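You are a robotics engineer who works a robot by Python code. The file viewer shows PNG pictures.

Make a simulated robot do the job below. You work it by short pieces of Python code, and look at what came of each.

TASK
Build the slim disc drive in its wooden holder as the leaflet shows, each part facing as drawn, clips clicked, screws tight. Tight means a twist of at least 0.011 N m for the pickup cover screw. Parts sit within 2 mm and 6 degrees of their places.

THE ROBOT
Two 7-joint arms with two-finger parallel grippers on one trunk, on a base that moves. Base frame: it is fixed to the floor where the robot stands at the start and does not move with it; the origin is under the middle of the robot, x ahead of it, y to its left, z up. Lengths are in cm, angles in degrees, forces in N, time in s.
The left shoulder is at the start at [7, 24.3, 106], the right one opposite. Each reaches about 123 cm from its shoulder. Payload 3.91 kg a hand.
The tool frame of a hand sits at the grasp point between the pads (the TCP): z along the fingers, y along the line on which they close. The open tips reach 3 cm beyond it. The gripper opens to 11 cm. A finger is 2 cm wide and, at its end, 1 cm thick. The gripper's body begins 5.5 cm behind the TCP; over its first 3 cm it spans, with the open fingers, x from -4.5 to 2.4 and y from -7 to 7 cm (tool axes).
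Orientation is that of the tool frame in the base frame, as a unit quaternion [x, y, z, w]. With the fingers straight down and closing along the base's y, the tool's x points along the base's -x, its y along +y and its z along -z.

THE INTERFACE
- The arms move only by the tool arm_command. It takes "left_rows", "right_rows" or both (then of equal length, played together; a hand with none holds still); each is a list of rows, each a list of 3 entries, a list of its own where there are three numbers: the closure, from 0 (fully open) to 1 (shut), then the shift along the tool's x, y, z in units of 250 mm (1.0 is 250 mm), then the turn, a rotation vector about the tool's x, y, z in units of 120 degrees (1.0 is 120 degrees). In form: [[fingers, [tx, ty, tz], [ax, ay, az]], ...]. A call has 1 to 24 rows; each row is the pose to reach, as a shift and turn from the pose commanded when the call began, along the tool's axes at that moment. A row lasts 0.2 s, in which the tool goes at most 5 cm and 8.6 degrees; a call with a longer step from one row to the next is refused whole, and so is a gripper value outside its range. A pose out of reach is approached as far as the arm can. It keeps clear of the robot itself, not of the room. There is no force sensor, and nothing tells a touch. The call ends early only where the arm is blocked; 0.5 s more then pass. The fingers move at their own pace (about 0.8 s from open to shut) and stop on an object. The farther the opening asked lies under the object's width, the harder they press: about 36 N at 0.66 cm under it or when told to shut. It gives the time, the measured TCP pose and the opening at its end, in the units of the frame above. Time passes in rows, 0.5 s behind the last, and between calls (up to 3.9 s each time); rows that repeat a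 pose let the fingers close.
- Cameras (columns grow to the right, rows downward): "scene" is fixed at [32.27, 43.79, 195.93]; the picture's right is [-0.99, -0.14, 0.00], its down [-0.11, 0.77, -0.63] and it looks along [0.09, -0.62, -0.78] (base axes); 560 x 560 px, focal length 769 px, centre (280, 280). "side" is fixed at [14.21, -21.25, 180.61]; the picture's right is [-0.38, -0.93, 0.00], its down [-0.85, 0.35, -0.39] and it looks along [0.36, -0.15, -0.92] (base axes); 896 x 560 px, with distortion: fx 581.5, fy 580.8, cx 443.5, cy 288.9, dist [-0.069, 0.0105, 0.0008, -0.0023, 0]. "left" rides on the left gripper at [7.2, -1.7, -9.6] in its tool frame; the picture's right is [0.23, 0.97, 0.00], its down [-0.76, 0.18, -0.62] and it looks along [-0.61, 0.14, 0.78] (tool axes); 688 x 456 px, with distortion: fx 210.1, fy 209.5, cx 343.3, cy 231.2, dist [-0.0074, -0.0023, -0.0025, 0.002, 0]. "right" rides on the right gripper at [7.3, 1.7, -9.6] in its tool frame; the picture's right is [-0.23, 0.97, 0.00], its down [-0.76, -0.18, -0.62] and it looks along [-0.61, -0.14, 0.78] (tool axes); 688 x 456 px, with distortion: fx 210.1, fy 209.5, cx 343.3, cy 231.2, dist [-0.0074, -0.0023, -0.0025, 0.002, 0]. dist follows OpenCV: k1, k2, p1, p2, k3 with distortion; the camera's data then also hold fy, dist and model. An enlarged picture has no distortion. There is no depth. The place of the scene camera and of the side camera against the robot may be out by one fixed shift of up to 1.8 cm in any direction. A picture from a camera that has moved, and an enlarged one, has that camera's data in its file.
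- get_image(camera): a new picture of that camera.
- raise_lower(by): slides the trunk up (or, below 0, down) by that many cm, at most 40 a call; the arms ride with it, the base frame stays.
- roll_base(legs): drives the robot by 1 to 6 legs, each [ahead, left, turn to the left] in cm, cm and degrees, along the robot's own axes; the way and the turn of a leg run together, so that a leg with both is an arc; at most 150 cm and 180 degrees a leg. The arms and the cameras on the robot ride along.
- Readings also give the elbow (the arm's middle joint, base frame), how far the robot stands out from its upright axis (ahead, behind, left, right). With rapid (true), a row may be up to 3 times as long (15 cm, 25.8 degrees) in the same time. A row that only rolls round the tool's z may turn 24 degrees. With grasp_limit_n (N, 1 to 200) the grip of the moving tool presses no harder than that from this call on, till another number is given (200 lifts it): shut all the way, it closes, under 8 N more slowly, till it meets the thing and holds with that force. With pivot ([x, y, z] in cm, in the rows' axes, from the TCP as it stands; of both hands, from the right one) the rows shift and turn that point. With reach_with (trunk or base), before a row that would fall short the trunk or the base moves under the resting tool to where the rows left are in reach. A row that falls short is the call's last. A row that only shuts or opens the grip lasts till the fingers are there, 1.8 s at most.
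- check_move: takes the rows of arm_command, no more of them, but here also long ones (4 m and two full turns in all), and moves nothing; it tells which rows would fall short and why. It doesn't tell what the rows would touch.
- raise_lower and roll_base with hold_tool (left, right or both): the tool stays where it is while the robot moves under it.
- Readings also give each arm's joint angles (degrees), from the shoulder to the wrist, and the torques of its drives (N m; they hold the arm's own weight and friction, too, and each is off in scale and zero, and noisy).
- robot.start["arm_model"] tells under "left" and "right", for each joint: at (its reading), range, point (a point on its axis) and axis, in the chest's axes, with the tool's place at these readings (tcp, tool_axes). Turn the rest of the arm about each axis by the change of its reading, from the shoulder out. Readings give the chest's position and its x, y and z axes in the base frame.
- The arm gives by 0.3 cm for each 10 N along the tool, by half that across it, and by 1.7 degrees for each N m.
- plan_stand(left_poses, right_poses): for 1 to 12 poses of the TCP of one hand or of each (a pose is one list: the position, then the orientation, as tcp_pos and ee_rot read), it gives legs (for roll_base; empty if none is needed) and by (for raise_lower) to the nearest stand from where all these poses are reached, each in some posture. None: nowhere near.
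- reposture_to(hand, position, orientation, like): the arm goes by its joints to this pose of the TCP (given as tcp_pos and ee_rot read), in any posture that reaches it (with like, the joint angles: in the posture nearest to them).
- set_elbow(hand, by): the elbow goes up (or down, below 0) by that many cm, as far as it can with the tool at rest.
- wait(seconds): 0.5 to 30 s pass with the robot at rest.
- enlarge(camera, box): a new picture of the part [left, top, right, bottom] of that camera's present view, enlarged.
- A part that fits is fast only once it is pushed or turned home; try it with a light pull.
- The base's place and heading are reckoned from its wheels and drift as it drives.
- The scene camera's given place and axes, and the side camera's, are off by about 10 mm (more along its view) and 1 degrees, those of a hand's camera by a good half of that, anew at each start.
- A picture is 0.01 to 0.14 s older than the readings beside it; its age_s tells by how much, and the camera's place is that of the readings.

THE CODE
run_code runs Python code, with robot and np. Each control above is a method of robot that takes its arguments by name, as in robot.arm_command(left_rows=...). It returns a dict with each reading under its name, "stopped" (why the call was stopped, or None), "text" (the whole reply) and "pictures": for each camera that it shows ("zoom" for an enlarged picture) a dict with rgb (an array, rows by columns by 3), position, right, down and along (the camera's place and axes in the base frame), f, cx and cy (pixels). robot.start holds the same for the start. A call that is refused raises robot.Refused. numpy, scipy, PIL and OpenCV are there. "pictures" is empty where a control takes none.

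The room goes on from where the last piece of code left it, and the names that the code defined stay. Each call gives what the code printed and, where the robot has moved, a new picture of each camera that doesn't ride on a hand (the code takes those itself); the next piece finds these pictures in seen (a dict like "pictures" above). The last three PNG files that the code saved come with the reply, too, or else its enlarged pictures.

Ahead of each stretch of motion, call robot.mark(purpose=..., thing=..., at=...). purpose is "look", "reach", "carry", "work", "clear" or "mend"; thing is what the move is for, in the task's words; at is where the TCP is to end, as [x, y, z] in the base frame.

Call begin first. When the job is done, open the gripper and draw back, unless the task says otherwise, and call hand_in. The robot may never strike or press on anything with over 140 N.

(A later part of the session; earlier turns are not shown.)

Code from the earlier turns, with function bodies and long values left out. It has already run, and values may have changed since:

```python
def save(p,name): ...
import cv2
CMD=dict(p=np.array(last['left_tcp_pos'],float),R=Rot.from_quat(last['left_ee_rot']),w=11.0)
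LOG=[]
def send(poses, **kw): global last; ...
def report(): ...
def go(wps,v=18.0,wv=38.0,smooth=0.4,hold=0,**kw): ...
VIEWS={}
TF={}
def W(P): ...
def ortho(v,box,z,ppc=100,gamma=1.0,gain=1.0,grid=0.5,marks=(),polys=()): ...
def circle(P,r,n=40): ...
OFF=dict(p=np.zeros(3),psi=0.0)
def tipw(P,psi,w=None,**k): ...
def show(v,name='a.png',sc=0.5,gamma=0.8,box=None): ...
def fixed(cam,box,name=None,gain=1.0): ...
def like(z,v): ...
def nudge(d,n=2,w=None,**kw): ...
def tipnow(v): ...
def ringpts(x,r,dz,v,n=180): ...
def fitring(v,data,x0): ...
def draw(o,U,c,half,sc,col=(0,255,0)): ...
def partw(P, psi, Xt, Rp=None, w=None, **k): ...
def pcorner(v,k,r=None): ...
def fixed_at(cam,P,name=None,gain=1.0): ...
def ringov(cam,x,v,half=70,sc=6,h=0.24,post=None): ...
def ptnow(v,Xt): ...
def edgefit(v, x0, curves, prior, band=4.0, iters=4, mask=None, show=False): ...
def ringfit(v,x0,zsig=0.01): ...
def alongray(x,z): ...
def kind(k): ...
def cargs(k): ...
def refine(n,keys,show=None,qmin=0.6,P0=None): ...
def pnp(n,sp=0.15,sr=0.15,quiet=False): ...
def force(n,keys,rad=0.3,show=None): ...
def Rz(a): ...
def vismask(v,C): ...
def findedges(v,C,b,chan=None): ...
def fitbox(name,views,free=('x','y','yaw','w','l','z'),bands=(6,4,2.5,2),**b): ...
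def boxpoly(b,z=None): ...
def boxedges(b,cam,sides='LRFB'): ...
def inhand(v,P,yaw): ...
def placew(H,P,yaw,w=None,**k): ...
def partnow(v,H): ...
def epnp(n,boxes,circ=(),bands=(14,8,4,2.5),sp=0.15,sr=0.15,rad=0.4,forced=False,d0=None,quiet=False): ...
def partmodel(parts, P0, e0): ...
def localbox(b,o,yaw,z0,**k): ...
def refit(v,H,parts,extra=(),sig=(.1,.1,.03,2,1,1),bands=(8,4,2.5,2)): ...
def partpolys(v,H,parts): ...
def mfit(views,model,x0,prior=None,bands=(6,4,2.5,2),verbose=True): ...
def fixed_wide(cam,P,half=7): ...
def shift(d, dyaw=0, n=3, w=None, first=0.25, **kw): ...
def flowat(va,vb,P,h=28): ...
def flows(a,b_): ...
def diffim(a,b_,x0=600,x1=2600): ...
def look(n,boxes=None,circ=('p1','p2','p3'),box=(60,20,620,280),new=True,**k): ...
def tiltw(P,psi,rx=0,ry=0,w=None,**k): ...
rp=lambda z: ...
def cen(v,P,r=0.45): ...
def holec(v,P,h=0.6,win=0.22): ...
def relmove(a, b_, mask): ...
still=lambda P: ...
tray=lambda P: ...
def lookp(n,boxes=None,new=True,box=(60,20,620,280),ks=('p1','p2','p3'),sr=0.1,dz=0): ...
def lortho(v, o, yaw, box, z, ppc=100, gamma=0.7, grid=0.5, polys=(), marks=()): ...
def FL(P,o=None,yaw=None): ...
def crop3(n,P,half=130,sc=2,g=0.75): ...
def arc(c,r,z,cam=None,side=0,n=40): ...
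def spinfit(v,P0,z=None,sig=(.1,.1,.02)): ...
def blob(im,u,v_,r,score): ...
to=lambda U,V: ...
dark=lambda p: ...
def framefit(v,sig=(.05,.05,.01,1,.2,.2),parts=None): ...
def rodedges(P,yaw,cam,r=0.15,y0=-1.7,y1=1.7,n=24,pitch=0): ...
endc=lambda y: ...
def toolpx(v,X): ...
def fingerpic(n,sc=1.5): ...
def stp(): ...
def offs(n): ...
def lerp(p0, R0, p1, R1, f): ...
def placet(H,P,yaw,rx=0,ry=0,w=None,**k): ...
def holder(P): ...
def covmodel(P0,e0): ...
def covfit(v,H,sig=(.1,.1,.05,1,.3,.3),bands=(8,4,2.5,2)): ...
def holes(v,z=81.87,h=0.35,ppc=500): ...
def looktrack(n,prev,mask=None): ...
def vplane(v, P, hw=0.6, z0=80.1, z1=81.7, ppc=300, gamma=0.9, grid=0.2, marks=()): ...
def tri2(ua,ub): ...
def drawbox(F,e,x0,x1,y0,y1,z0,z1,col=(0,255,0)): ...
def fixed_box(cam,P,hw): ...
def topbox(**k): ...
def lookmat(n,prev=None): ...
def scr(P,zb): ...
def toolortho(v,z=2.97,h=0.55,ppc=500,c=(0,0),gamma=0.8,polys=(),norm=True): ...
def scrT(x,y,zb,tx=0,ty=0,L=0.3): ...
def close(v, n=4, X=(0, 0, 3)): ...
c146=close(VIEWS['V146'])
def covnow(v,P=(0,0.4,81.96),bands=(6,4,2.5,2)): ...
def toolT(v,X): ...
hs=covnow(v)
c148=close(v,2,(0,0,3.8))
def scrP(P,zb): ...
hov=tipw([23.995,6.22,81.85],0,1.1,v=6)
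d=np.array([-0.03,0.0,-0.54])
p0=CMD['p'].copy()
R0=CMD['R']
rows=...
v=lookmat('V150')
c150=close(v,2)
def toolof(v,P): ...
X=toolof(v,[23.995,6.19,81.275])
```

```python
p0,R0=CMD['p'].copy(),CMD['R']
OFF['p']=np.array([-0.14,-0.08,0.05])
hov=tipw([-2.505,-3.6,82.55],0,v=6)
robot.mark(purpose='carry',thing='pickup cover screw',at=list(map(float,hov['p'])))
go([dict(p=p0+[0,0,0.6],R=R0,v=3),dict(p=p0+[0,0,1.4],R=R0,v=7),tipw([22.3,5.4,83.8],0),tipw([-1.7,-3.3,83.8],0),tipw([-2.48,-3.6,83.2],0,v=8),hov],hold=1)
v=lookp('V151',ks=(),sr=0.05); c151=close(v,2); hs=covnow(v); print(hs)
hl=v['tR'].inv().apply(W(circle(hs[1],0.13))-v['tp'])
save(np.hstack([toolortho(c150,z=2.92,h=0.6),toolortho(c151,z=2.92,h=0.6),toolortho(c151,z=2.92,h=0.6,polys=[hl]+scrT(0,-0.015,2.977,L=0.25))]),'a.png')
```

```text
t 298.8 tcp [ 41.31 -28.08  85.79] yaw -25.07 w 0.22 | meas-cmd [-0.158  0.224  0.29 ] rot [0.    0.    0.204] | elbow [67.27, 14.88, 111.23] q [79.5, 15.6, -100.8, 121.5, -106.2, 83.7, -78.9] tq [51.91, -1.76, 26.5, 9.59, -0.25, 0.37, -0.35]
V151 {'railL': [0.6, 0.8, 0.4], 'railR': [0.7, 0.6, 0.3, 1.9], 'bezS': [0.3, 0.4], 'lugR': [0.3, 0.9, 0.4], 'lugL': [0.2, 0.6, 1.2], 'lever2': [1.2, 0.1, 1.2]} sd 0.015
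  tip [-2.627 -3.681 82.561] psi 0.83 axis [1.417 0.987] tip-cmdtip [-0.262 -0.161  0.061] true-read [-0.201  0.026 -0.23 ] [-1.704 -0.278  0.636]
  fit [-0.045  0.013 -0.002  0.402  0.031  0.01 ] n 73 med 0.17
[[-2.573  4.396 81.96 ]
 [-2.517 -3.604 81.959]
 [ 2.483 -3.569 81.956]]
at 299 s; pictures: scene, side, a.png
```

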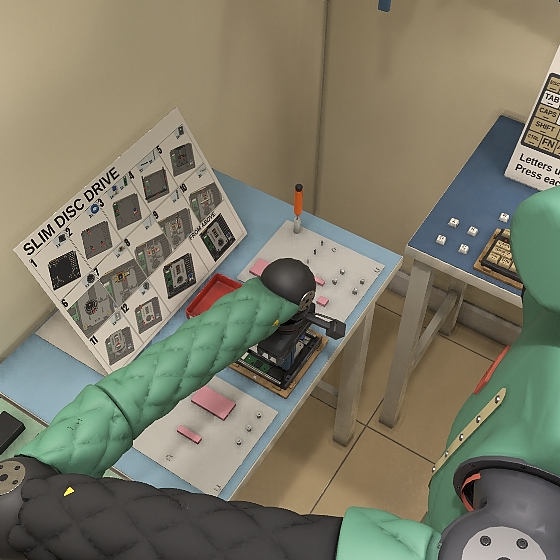

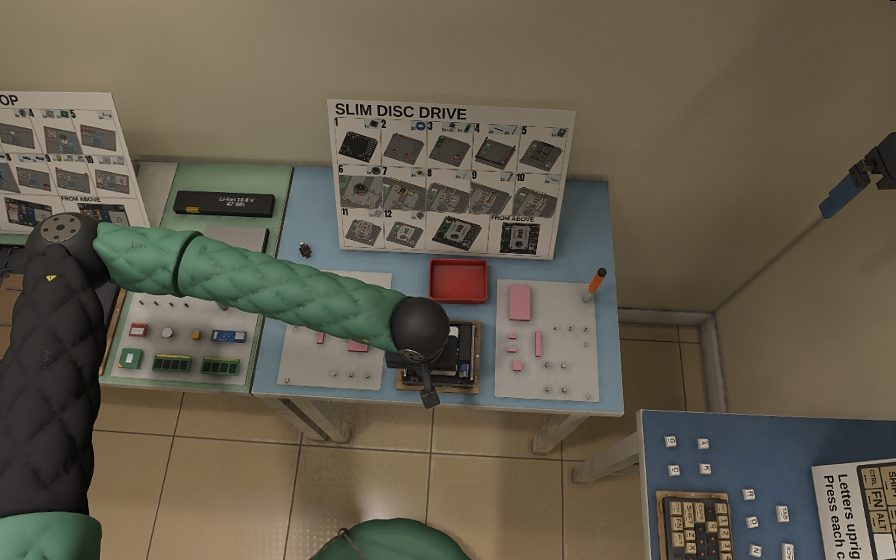

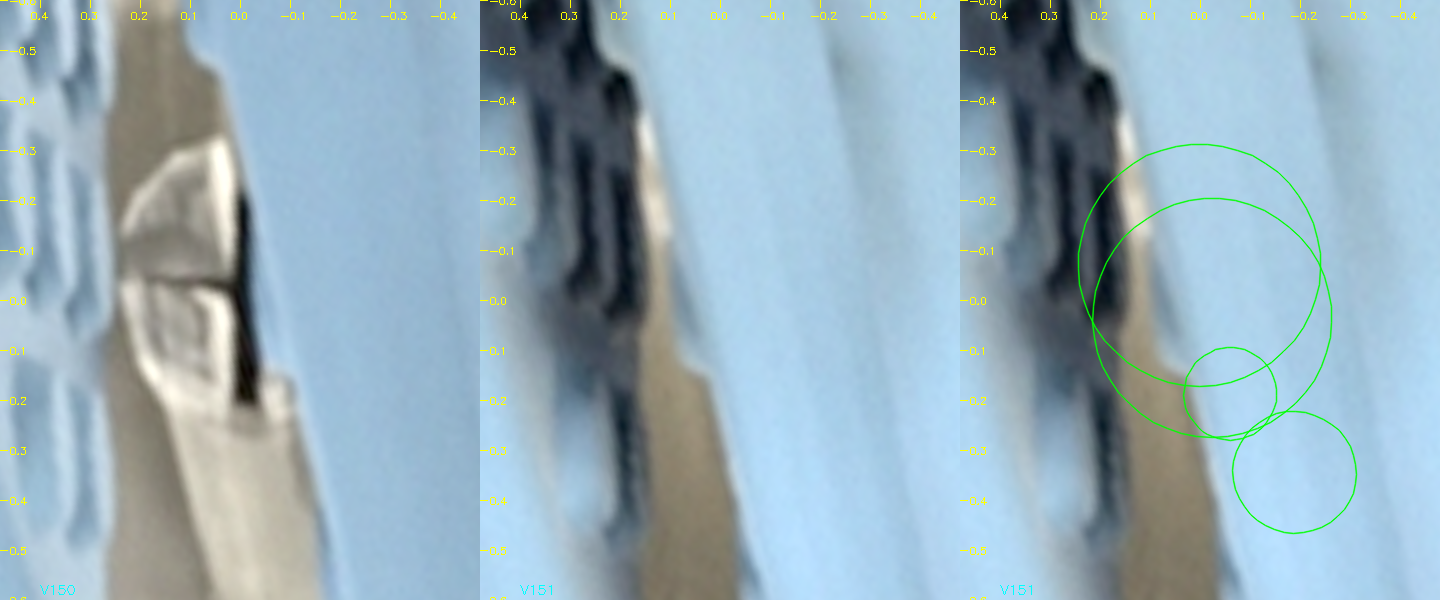

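```python
save(fixed_wide('side',[21,3,81]),'a.png'); save(fixed_wide('scene',[22,4,81]),'b.png'); show(VIEWS['V151'],'c.png',sc=0.45)
for l in LOG[-3:]: print(l[0],l[2],l[3].get('left_opening'),[k for k in l[3]][:30])
```

```text
[ 39.007 -56.425  84.77 ] 1.1 None ['stopped', 'text', 't', 'left_tcp_pos', 'left_ee_rot', 'left_width', 'left_joint angles', 'left_joint torques', 'left_elbow', 'right_tcp_pos', 'right_ee_rot', 'right_width', 'right_joint angles', 'right_joint torques', 'right_elbow', "left joints allow a turn about the tool's z of", 'trunk travel left (down, up)', 'robot x, y, heading', 'stands out', 'chest position', 'chest axes']
[ 39.02  -56.398  84.23 ] 0.25 None ['stopped', 'text', 't', 'left_tcp_pos', 'left_ee_rot', 'left_width', 'left_joint angles', 'left_joint torques', 'left_elbow', 'right_tcp_pos', 'right_ee_rot', 'right_width', 'right_joint angles', 'right_joint torques', 'right_elbow', "left joints allow a turn about the tool's z of", 'trunk travel left (down, up)', 'robot x, y, heading', 'stands out', 'chest position', 'chest axes']
[ 41.468 -28.304  85.5  ] 0.25 None ['stopped', 'text', 't', 'left_tcp_pos', 'left_ee_rot', 'left_width', 'left_joint angles', 'left_joint torques', 'left_elbow', 'right_tcp_pos', 'right_ee_rot', 'right_width', 'right_joint angles', 'right_joint torques', 'right_elbow', "left joints allow a turn about the tool's z of", 'trunk travel left (down, up)', 'robot x, y, heading', 'stands out', 'chest position', 'chest axes']
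at 299 s; pictures: a.png, b.png, c.png
```

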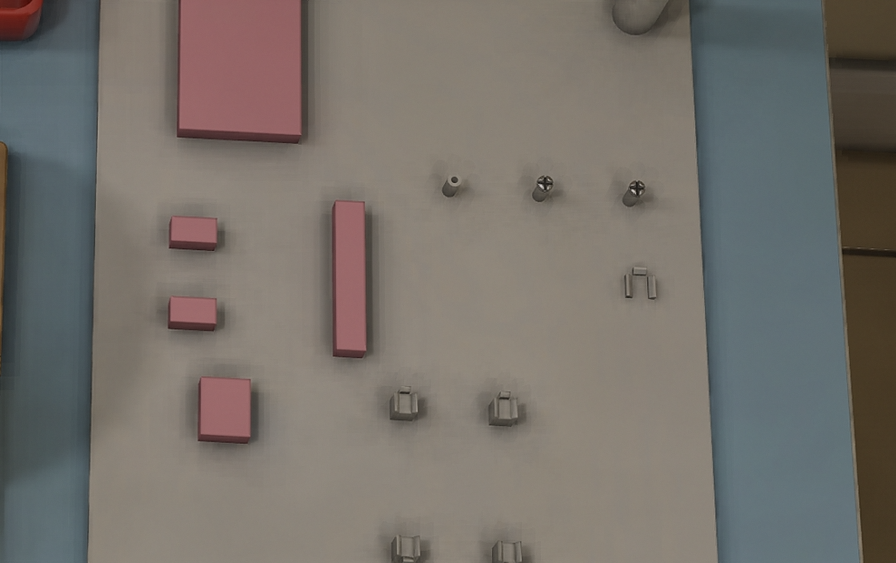

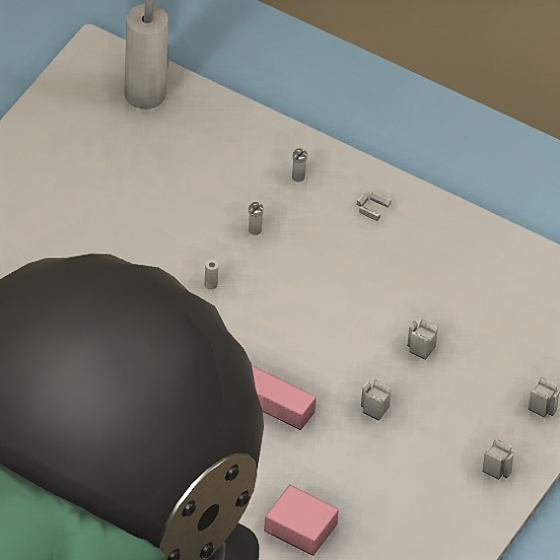

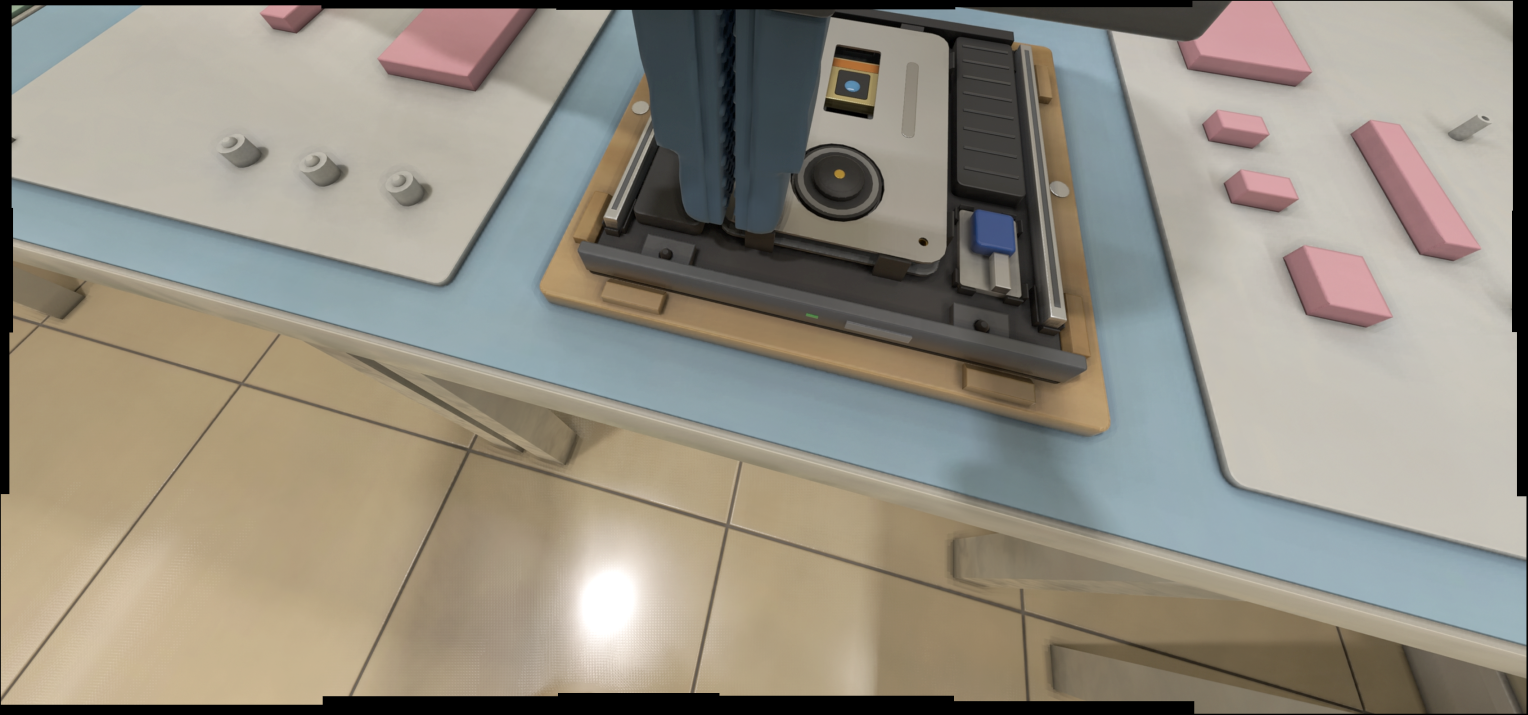

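```python
OFF['p']=np.array([-0.105,-0.05,0.035])
hov=tipw([23.995,6.2,81.75],0,1.1,v=6)
robot.mark(purpose='mend',thing='pickup cover screw',at=list(map(float,hov['p'])))
go([tipw([-1.5,-3.3,83.7],0,1.1,v=10),tipw([22.6,5.6,83.6],0,1.1),tipw([23.9,6.1,82.6],0,1.1,v=10),hov],hold=1)
v=lookmat('V152')
save(np.hstack([ortho(v,(23.2,5.2,24.8,7.0),81.33,ppc=400,gamma=0.8,grid=0.2,polys=scr([23.995,6.195],81.275)),ortho(v,(20.4,5.2,22.0,7.0),81.275,ppc=400,gamma=0.8,grid=0.2,polys=[circle([21.195,6.195,81.275],0.21),circle([21.195,6.195,81.275],0.11)])]),'a.png')
save(vplane(VIEWS['V151'],[21.195,6.195],ppc=400),'b.png')
```

```text
t 301.6 tcp [ 38.97 -56.26  84.76] yaw -25.07 w 1.13 | meas-cmd [-0.034  0.147  0.045] rot [0.274 0.174 0.204] | elbow [57.79, -9.64, 110.91] q [78.3, -12.4, -97.9, 84.7, -101.2, 83.4, -88.1] tq [53.32, -6.44, 30.4, 7.34, -0.38, -0.01, -0.29]
V152 {'matR': [0.6, 0.2], 'bS': [0.3, 0.2, 0.7, 0.4], 'bC2': [0.7, 0.4, 0.3, 0.0], 'bP': [0.3, 0.0, 0.2, 0.1]} sd 0.008
  tip [24.029  6.196 81.672] psi 0.17 axis [-0.229 -0.282] tip-cmdtip [-0.071 -0.054 -0.043] true-read [ 0.06   0.054 -0.088] [ 0.054 -0.016 -0.038]
Traceback (most recent call last):
  File "code249", line 7, in <module>
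    save(vplane(VIEWS['V151'],[21.195,6.195],ppc=400),'b.png')
         ~~~~~~^^^^^^^^^^^^^^^^^^^^^^^^^^^^^^^^^^^^^^
  File "code233", line 11, in vplane
    cv2.putText(o,v.get('name','')+' %.0f'%np.degrees(np.arctan2(np.linalg.norm(np.array(P[:2])-c[:2]),c[2]-P[2])),(45,o.shape[0]-6),0,0.45,(0,0,255),1)
                                                                                                            ~^^^
IndexError: list index out of range
at 302 s; pictures: scene, side, a.png
```

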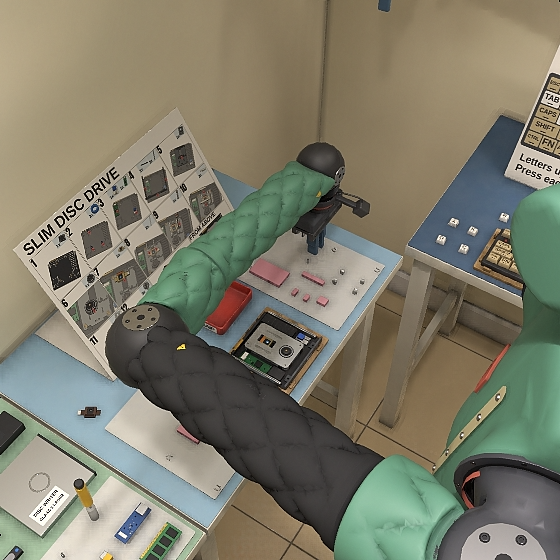

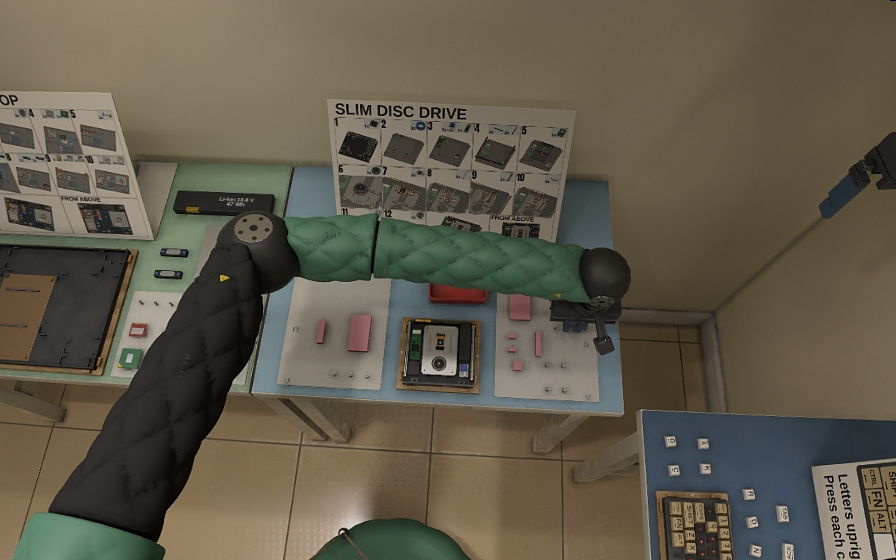

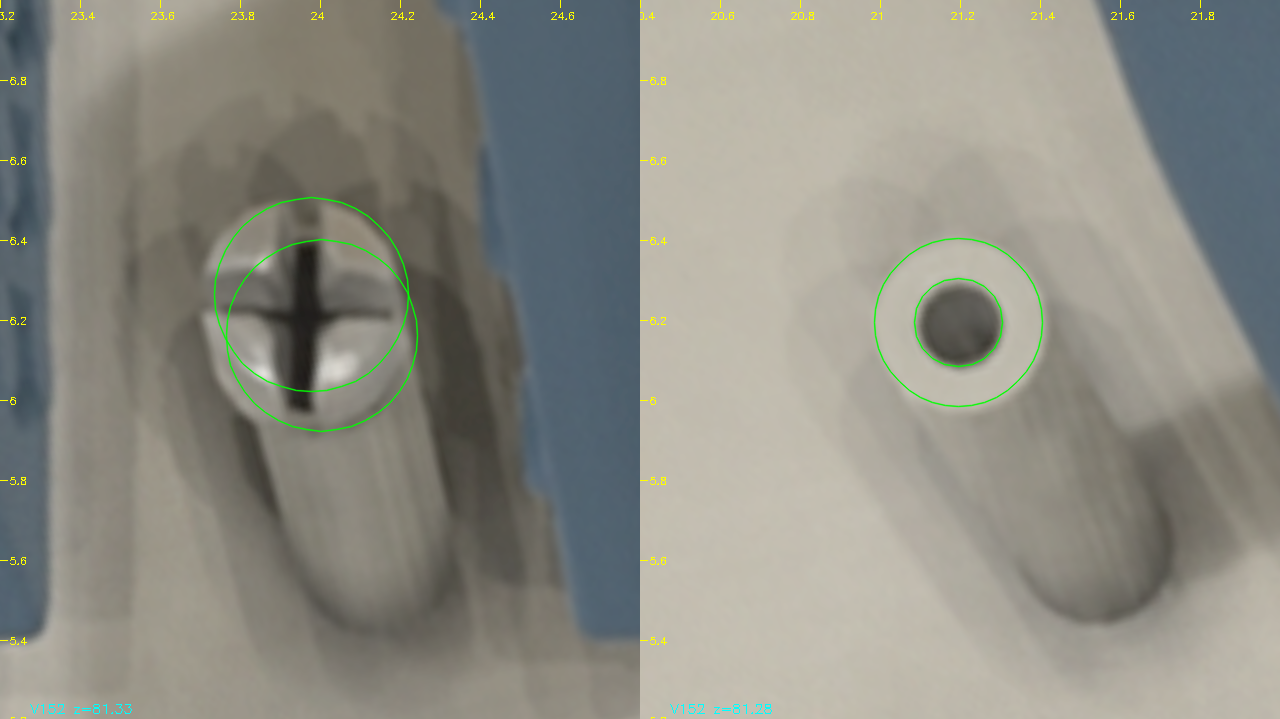

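```python
d=np.array([-0.02,0.0,-0.41]); p0=CMD['p'].copy(); R0=CMD['R']
robot.mark(purpose='mend',thing='pickup cover screw',at=list(map(float,p0+TF['R'].apply(d))))
send([(p0+TF['R'].apply([d[0],d[1],d[2]*f]),R0,1.1) for f in(0.45,0.85,1)]); report()
v=lookmat('V153'); c153=close(v,2)
X=toolof(v,[23.97,6.195,81.275]); print(X)
print(relmove('V152','V153',lambda P: 80.27 if 10.5<P[0]<29 and -7<P[1]<16 else None))
save(np.hstack([toolortho(c153,z=X[2]-0.055,h=0.8,polys=scrT(*X,L=0.25))]),'a.png')
```

```text
t 302.5 tcp [ 38.9  -56.35  84.4 ] yaw -25.07 w 1.13 | meas-cmd [-0.113  0.039  0.095] rot [0.274 0.174 0.204] | elbow [57.98, -9.38, 110.6] q [78.1, -12.4, -98.2, 84.7, -101.4, 83.2, -88.2] tq [53.86, -6.75, 29.47, 8.9, -0.37, 0.11, -0.19]
V153 {'matR': [0.6, 0.1], 'bS': [0.5, 0.0, 0.6, 0.2], 'bC2': [0.7, 0.3, 0.3, 0.0], 'bP': [0.3, 0.1, 0.2, 0.1]} sd 0.007
  tip [24.035  6.185 81.278] psi 0.16 axis [-0.207 -0.254] tip-cmdtip [-0.045 -0.065 -0.027] true-read [-0.047  0.067 -0.123] [ 0.022 -0.033 -0.039]
[-0.01   0.065  3.003]
(array([ 0.002, -0.008, -0.4  ]), array([ 0.065, -0.091,  0.005]), 107, 0.3873593542442677)
at 303 s; pictures: scene, side, a.png
```

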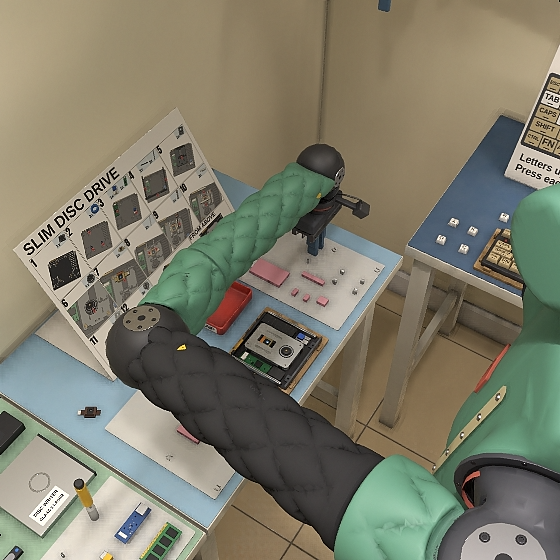

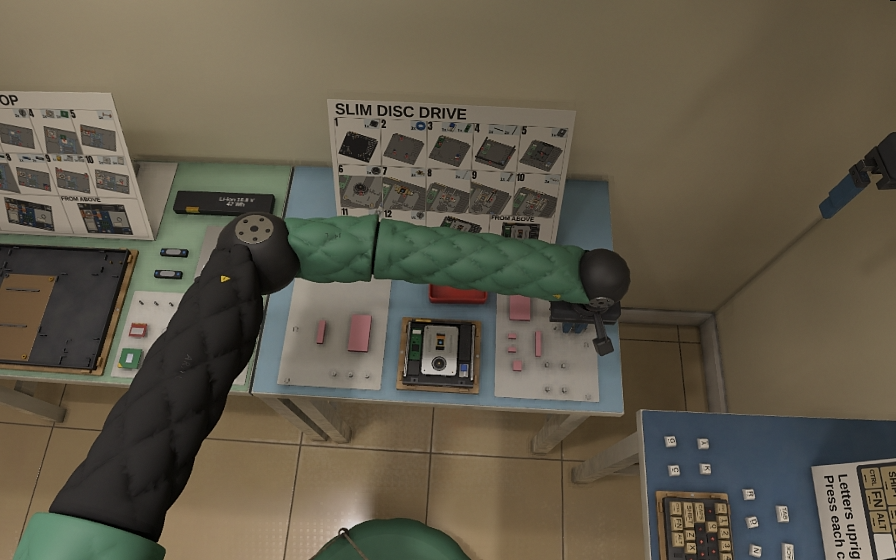

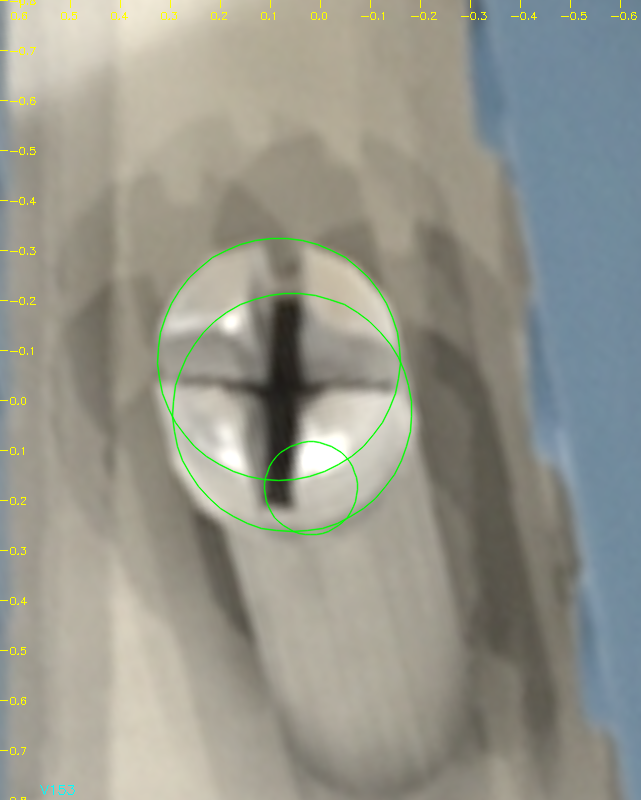

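```python
nudge([-0.07,0,0.04],2)
v=lookmat('V154'); X=toolof(v,[23.975,6.195,81.275]); print(X)
print(relmove('V153','V154',lambda P: 80.27 if 10.5<P[0]<29 and -7<P[1]<16 else None))
```

```text
t 303.3 tcp [ 39.16 -56.26  84.43] yaw -25.07 w 1.13 | meas-cmd [0.118 0.066 0.085] rot [0.274 0.174 0.204] | elbow [57.86, -9.28, 110.96] q [78.1, -12.3, -98.1, 84.7, -101.3, 83.2, -88.2] tq [54.11, -6.25, 29.77, 6.83, -0.2, 0.38, -0.36]
V154 {'matR': [0.6, 0.1], 'bS': [0.6, 0.0, 0.6, 0.1], 'bC2': [0.7, 0.2, 0.3, 0.0], 'bP': [0.3, 0.0, 0.3, 0.1]} sd 0.007
  tip [23.933  6.251 81.339] psi 0.16 axis [-0.208 -0.262] tip-cmdtip [-0.077  0.001 -0.006] true-read [ 0.043 -0.063 -0.091] [ 0.026 -0.026 -0.048]
[ 0.056 -0.043  3.064]
(array([-0.106,  0.067,  0.066]), array([-0.018, -0.01 , -0.014]), 111, 0.34008429963728304)
at 303 s; pictures: scene, side, 4069_zoom.png, 4070_zoom.png, 4071_zoom.png
```

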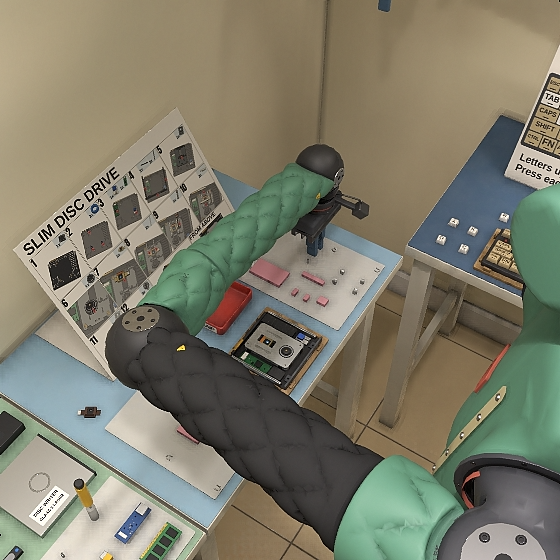

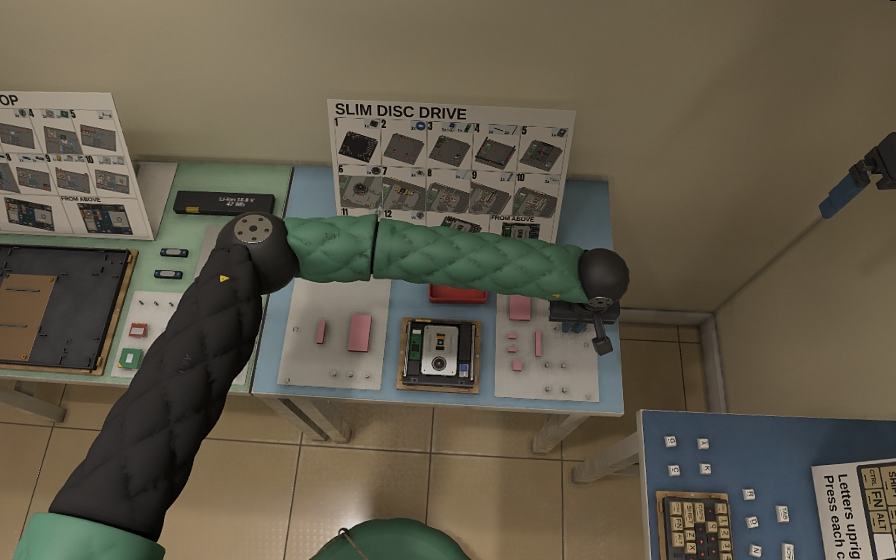

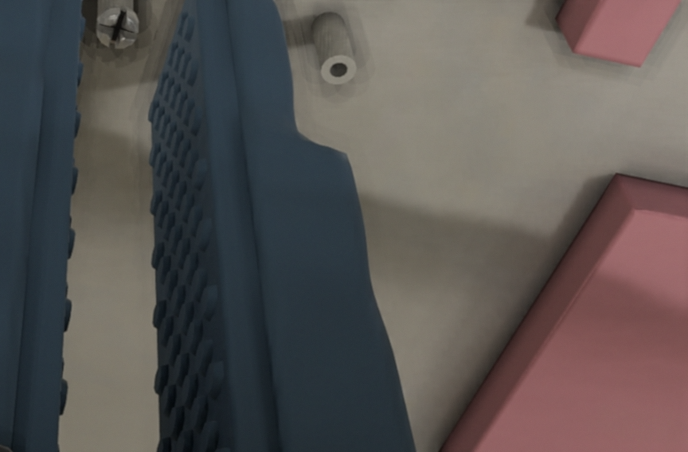

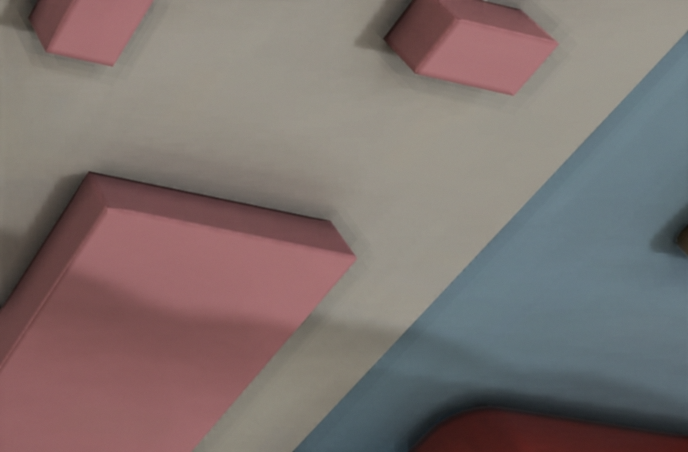

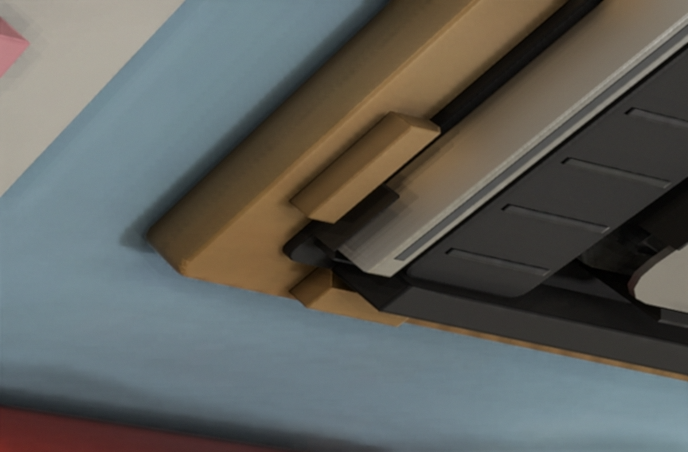

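```python
p0=CMD['p']+TF['R'].apply([0.02,0,-0.02]); R0=CMD['R']
robot.mark(purpose='mend',thing='pickup cover screw',at=list(map(float,p0+[0,0,0.6])))
send([(p0,R0,0.7),(p0,R0,0.22),(p0,R0,0.22),(p0+[0,0,0.3],R0,0.22),(p0+[0,0,0.6],R0,0.22)],grasp_limit_n=14); report()
v=lookmat('V155'); c155=close(v,2)
save(np.hstack([toolortho(c155,z=2.97,h=0.7),toolortho(c155,z=2.97,h=0.7,polys=scrT(0.02,-0.015,3.025,L=0.25))]),'a.png')
```

```text
t 305.7 tcp [ 39.24 -56.29  85.08] yaw -25.07 w 0.22 | meas-cmd [0.206 0.054 0.155] rot [-0.025 -0.112  0.204] | elbow [57.68, -9.38, 110.74] q [77.9, -12.1, -97.4, 85.1, -102.0, 83.9, -88.1] tq [54.5, -5.96, 29.43, 8.68, -0.31, 0.01, -0.31]
V155 {'matR': [0.5, 0.1], 'bS': [0.3, 0.2, 0.6, 0.3], 'bC2': [0.4, 0.2, 0.1, 0.1], 'bP': [0.2, 0.2, 0.1, 0.1]} sd 0.009
  tip [23.957  6.282 81.985] psi 0.18 axis [-0.118  0.11 ] tip-cmdtip [-0.073  0.032  0.06 ] true-read [ 0.07  -0.137 -0.095] [ 0.085 -0.038 -0.024]
at 306 s; pictures: scene, side, a.png
```

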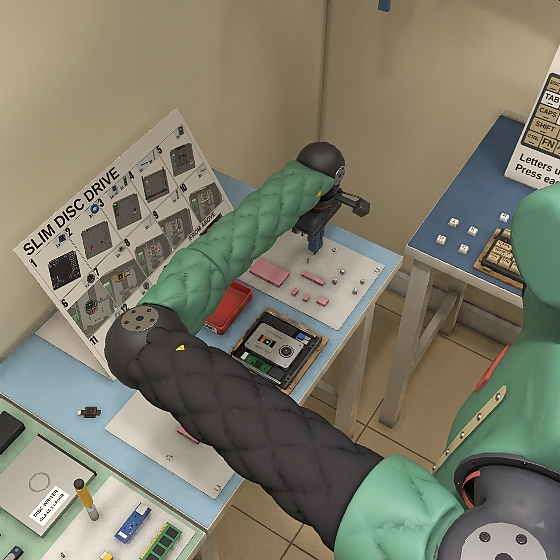

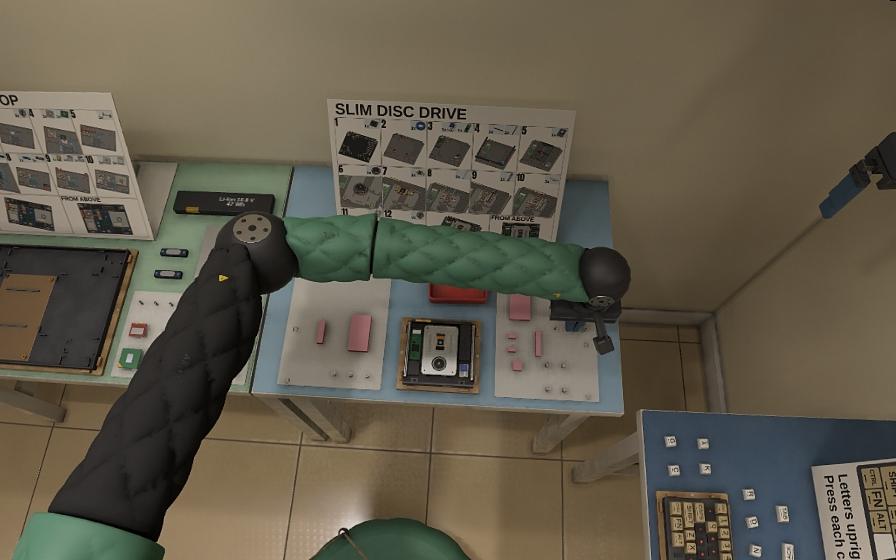

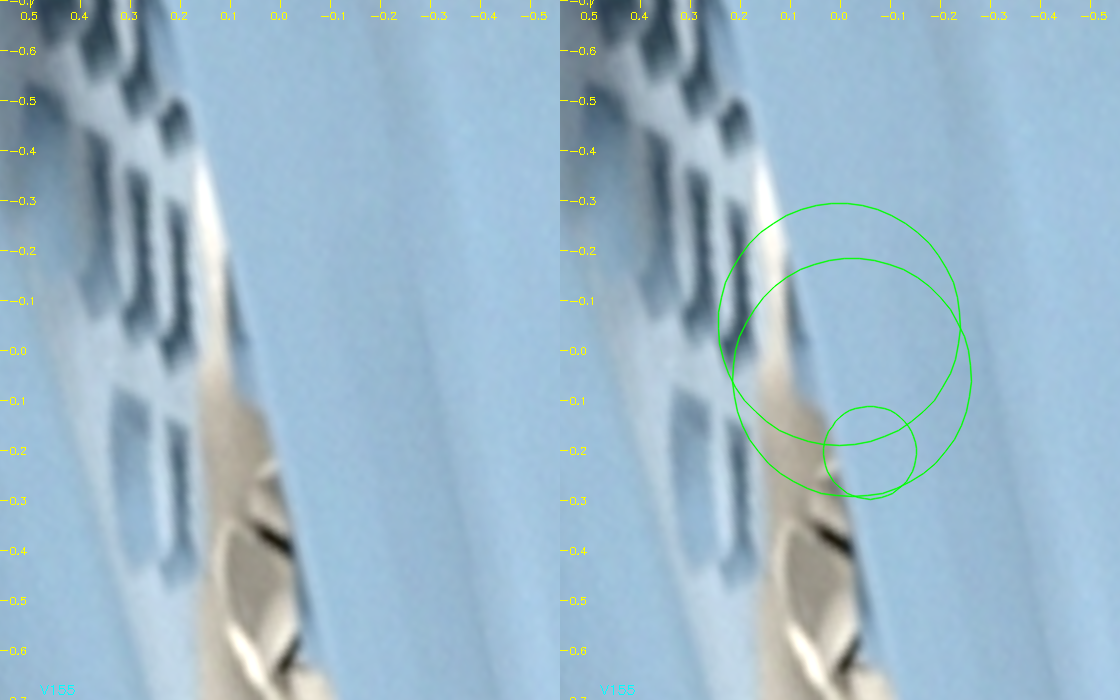

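```python
p0,R0=CMD['p'].copy(),CMD['R']
robot.mark(purpose='mend',thing='pickup cover screw',at=list(map(float,p0)))
send([(p0,R0,1.0)]); report()
v=lookmat('V156'); c156=close(v,2,(0,0,3.6))
matm=lambda P: 80.27 if 10.5<P[0]<29 and -7<P[1]<16 else None
print(relmove('V155','V156',matm))
save(np.hstack([ortho(c156,(23.4,5.4,24.6,6.8),81.33,ppc=500,gamma=0.8,gain=1.2,grid=0.2,polys=p) for p in([],scr([23.995,6.195],81.275))]),'a.png')
```

```text
t 306.5 tcp [ 39.24 -56.25  85.03] yaw -25.07 w 0.99 | meas-cmd [0.206 0.094 0.105] rot [0.    0.    0.204] | elbow [57.68, -9.38, 110.74] q [77.9, -12.1, -97.5, 85.1, -101.9, 83.9, -88.1] tq [53.57, -5.74, 29.7, 7.79, -0.18, 0.22, -0.47]
V156 {'matR': [0.5, 0.2], 'bS': [0.3, 0.2, 0.7, 1.0], 'bC2': [0.5, 0.2, 0.3, 0.2], 'bP': [0.3, 0.2, 0.1, 0.0]} sd 0.009
  tip [23.911  6.275 81.945] psi 0.19 axis [-0.161  0.056] tip-cmdtip [-0.119  0.025  0.02 ] true-read [ 0.062 -0.124 -0.085] [ 0.122 -0.119 -0.018]
(array([-0.046, -0.01 , -0.041]), array([-0.025,  0.05 , -0.003]), 106, 0.11464146636399164)
at 307 s; pictures: scene, side, a.png
```

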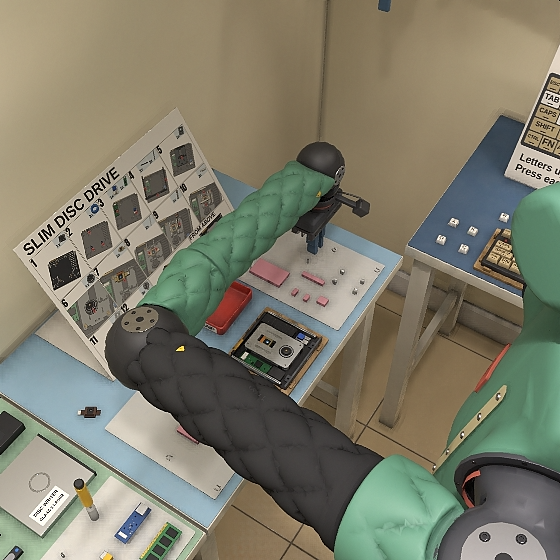

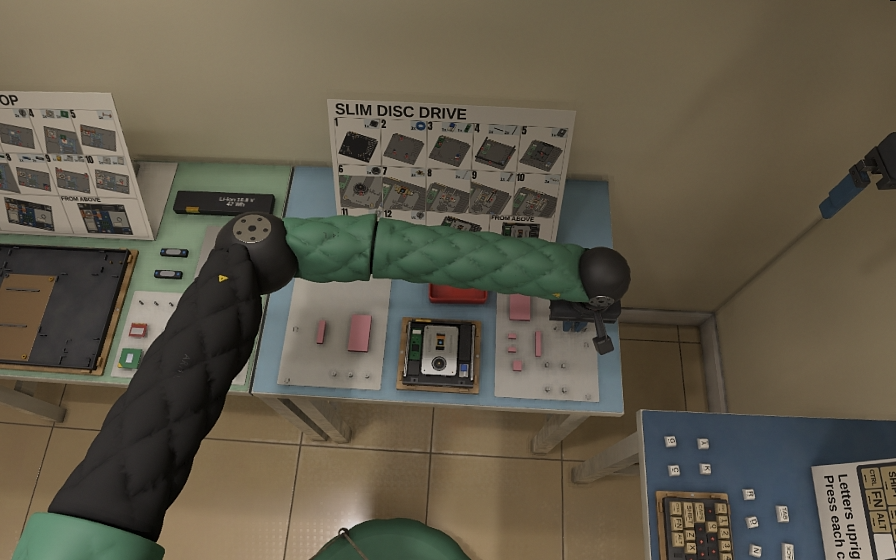

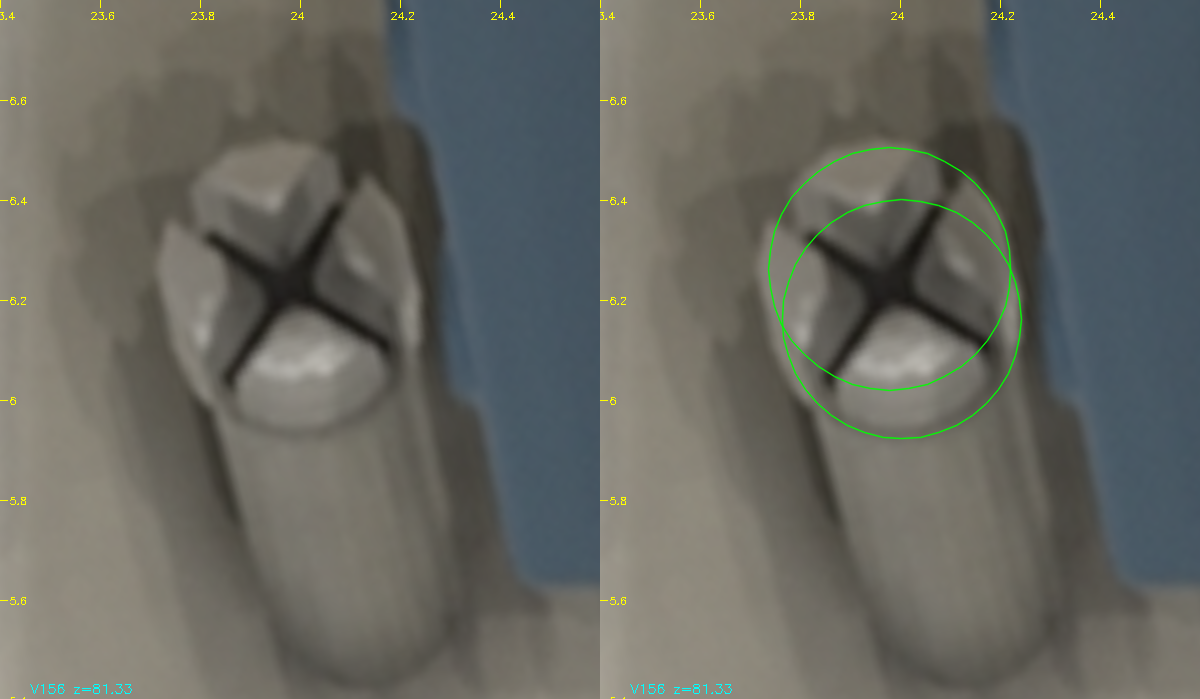

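```python
OFF['p']=np.array([-0.095,0.0,0.01])
g=tipw([23.972,6.2,81.27],0); g['R']=CMD['R']; g['p']=W(np.array([23.972,6.2,81.27])-OFF['p'])-g['R'].apply([0,0,3])
robot.mark(purpose='mend',thing='pickup cover screw',at=list(map(float,g['p'])))
p0=CMD['p'].copy(); dz=g['p'][2]-p0[2]
send([(np.r_[g['p'][:2],p0[2]+dz*f],g['R'],0.99) for f in(0.4,0.85,1)],grasp_limit_n=200); report()
v=lookmat('V157'); c157=close(v,2); X=toolof(v,[23.985,6.21,81.275]); print(X)
save(toolortho(c157,z=X[2]-0.055,h=0.8,polys=scrT(*X,L=0.25)),'a.png')
```

```text
t 307.6 tcp [ 38.98 -56.27  84.31] yaw -25.07 w 0.99 | meas-cmd [0.007 0.086 0.05 ] rot [ 0.112 -0.025  0.204] | elbow [57.67, -9.81, 110.22] q [77.6, -12.2, -97.9, 84.9, -102.2, 83.5, -88.1] tq [54.73, -7.56, 29.5, 8.37, -0.34, 0.44, -0.41]
V157 {'matR': [0.6, 0.1], 'bS': [0.5, 0.2, 0.7, 0.4], 'bC2': [0.7, 0.2, 0.3, 0.0], 'bP': [0.3, 0.2, 0.2, 0.2]} sd 0.007
  tip [23.935  6.167 81.258] psi 0.18 axis [-0.189  0.048] tip-cmdtip [-0.132 -0.033 -0.002] true-read [-0.041 -0.005 -0.052] [ 0.039 -0.099 -0.024]
[-0.043 -0.05   2.983]
at 308 s; pictures: scene, side, a.png
```

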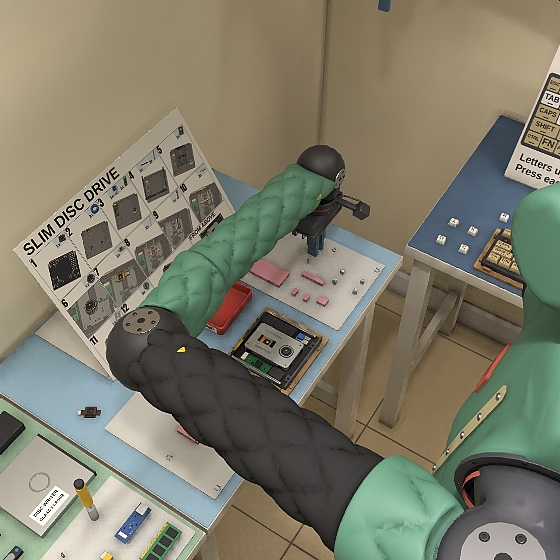

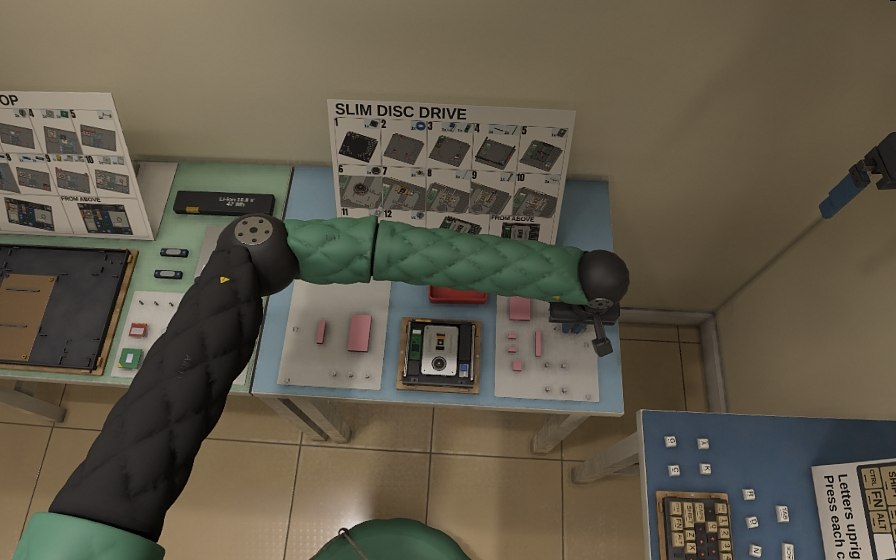

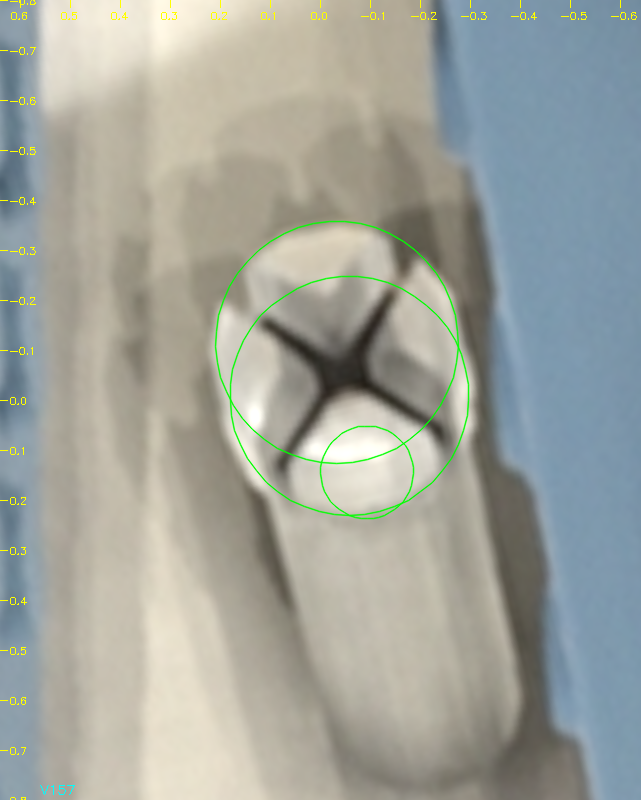

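```python
p0=CMD['p']+TF['R'].apply([0.028,0.02,0.008]); R0=CMD['R']
robot.mark(purpose='mend',thing='pickup cover screw',at=list(map(float,p0+[0,0,1.6])))
send([(p0,R0,0.99),(p0,R0,0.1),(p0+[0,0,1.2],R0,0.1),(p0+[0,0,1.6],R0,0.1)]); report()
v=lookmat('V158'); c158=close(v,2)
save(np.hstack([toolortho(c158,z=2.93,h=0.7),toolortho(c158,z=2.93,h=0.7,polys=scrT(-0.02,-0.015,2.99,L=0.25))]),'a.png')
```

```text
t 308.8 tcp [ 38.93 -56.17  86.05] yaw -25.07 w 0.36 | meas-cmd [-0.049  0.22   0.182] rot [ 0.112 -0.025  0.204] | elbow [57.93, -9.46, 111.25] q [78.5, -12.1, -97.1, 85.5, -101.4, 84.3, -87.7] tq [53.18, -6.32, 28.06, 6.84, -0.24, 0.28, -0.47]
V158 {'matR': [0.4, 0.2], 'bS': [0.3, 0.2, 0.7, 0.6], 'bC2': [0.5, 0.2, 0.1, 0.1], 'bP': [0.2, 0.2, 0.1, 0.1]} sd 0.009
  tip [23.972  6.048 82.847] psi 0.18 axis [-0.188 -0.014] tip-cmdtip [-0.123 -0.172 -0.021] true-read [ 0.065 -0.033 -0.203] [ 0.064 -0.043 -0.02 ]
at 309 s; pictures: scene, side, a.png
```

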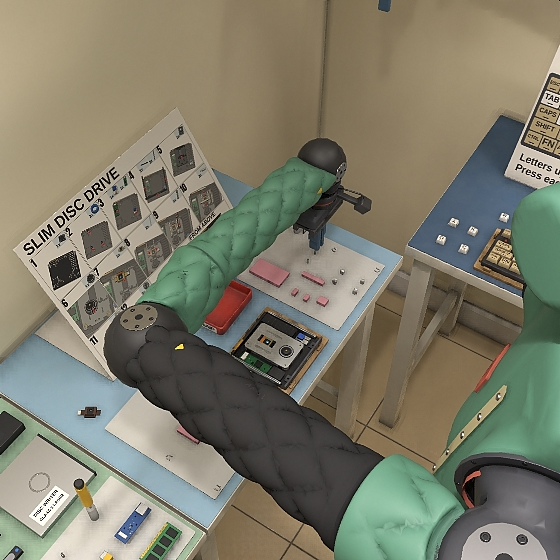

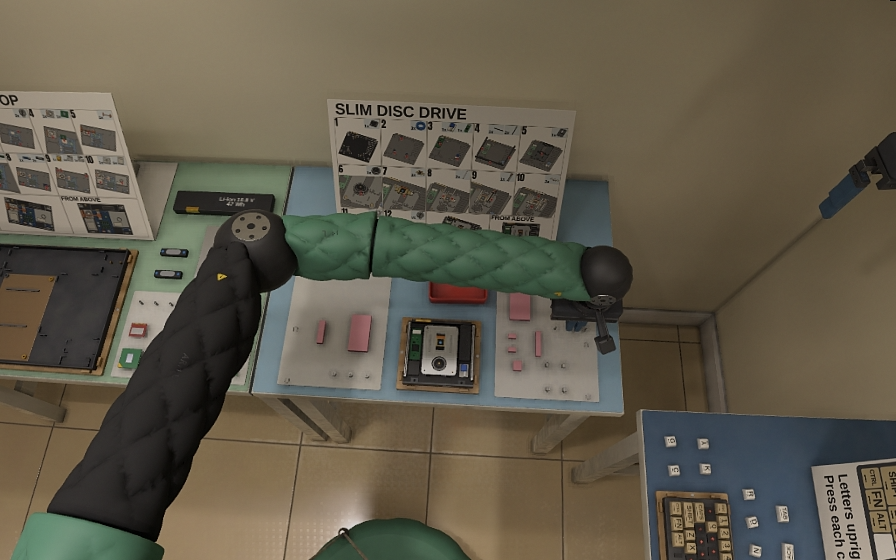

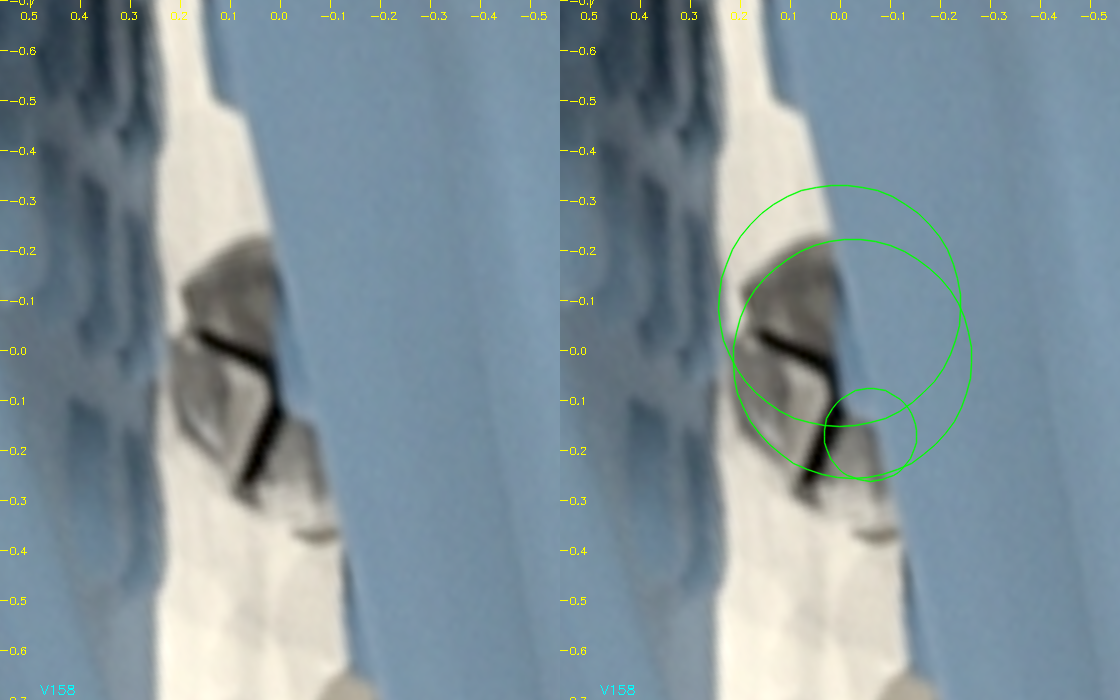

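```python
r=robot.get_image(camera='left'); print({k:r[k] for k in r if k in('t','left_width','text')})
c158b=close(VIEWS['V158'],3)
A_=[toolortho(q,z=2.93,h=0.5,ppc=600) for q in(VIEWS['V158'],c158,c158b)]
save(np.hstack(A_),'a.png')
g=[cv2.cvtColor(a_,cv2.COLOR_RGB2GRAY).astype(np.float32)[150:480,100:260] for a_ in A_]
print([np.array(cv2.phaseCorrelate(g[0],x)[0])/600 for x in g[1:]])
save(np.hstack([toolortho(q,z=2.93,h=0.5,ppc=600) for q in(c146,c150,c158b)]),'b.png')
```

```text
{'text': 'taken'}
[array([-0.,  0.]), array([-0.,  0.])]
at 309 s; pictures: a.png, b.png
```

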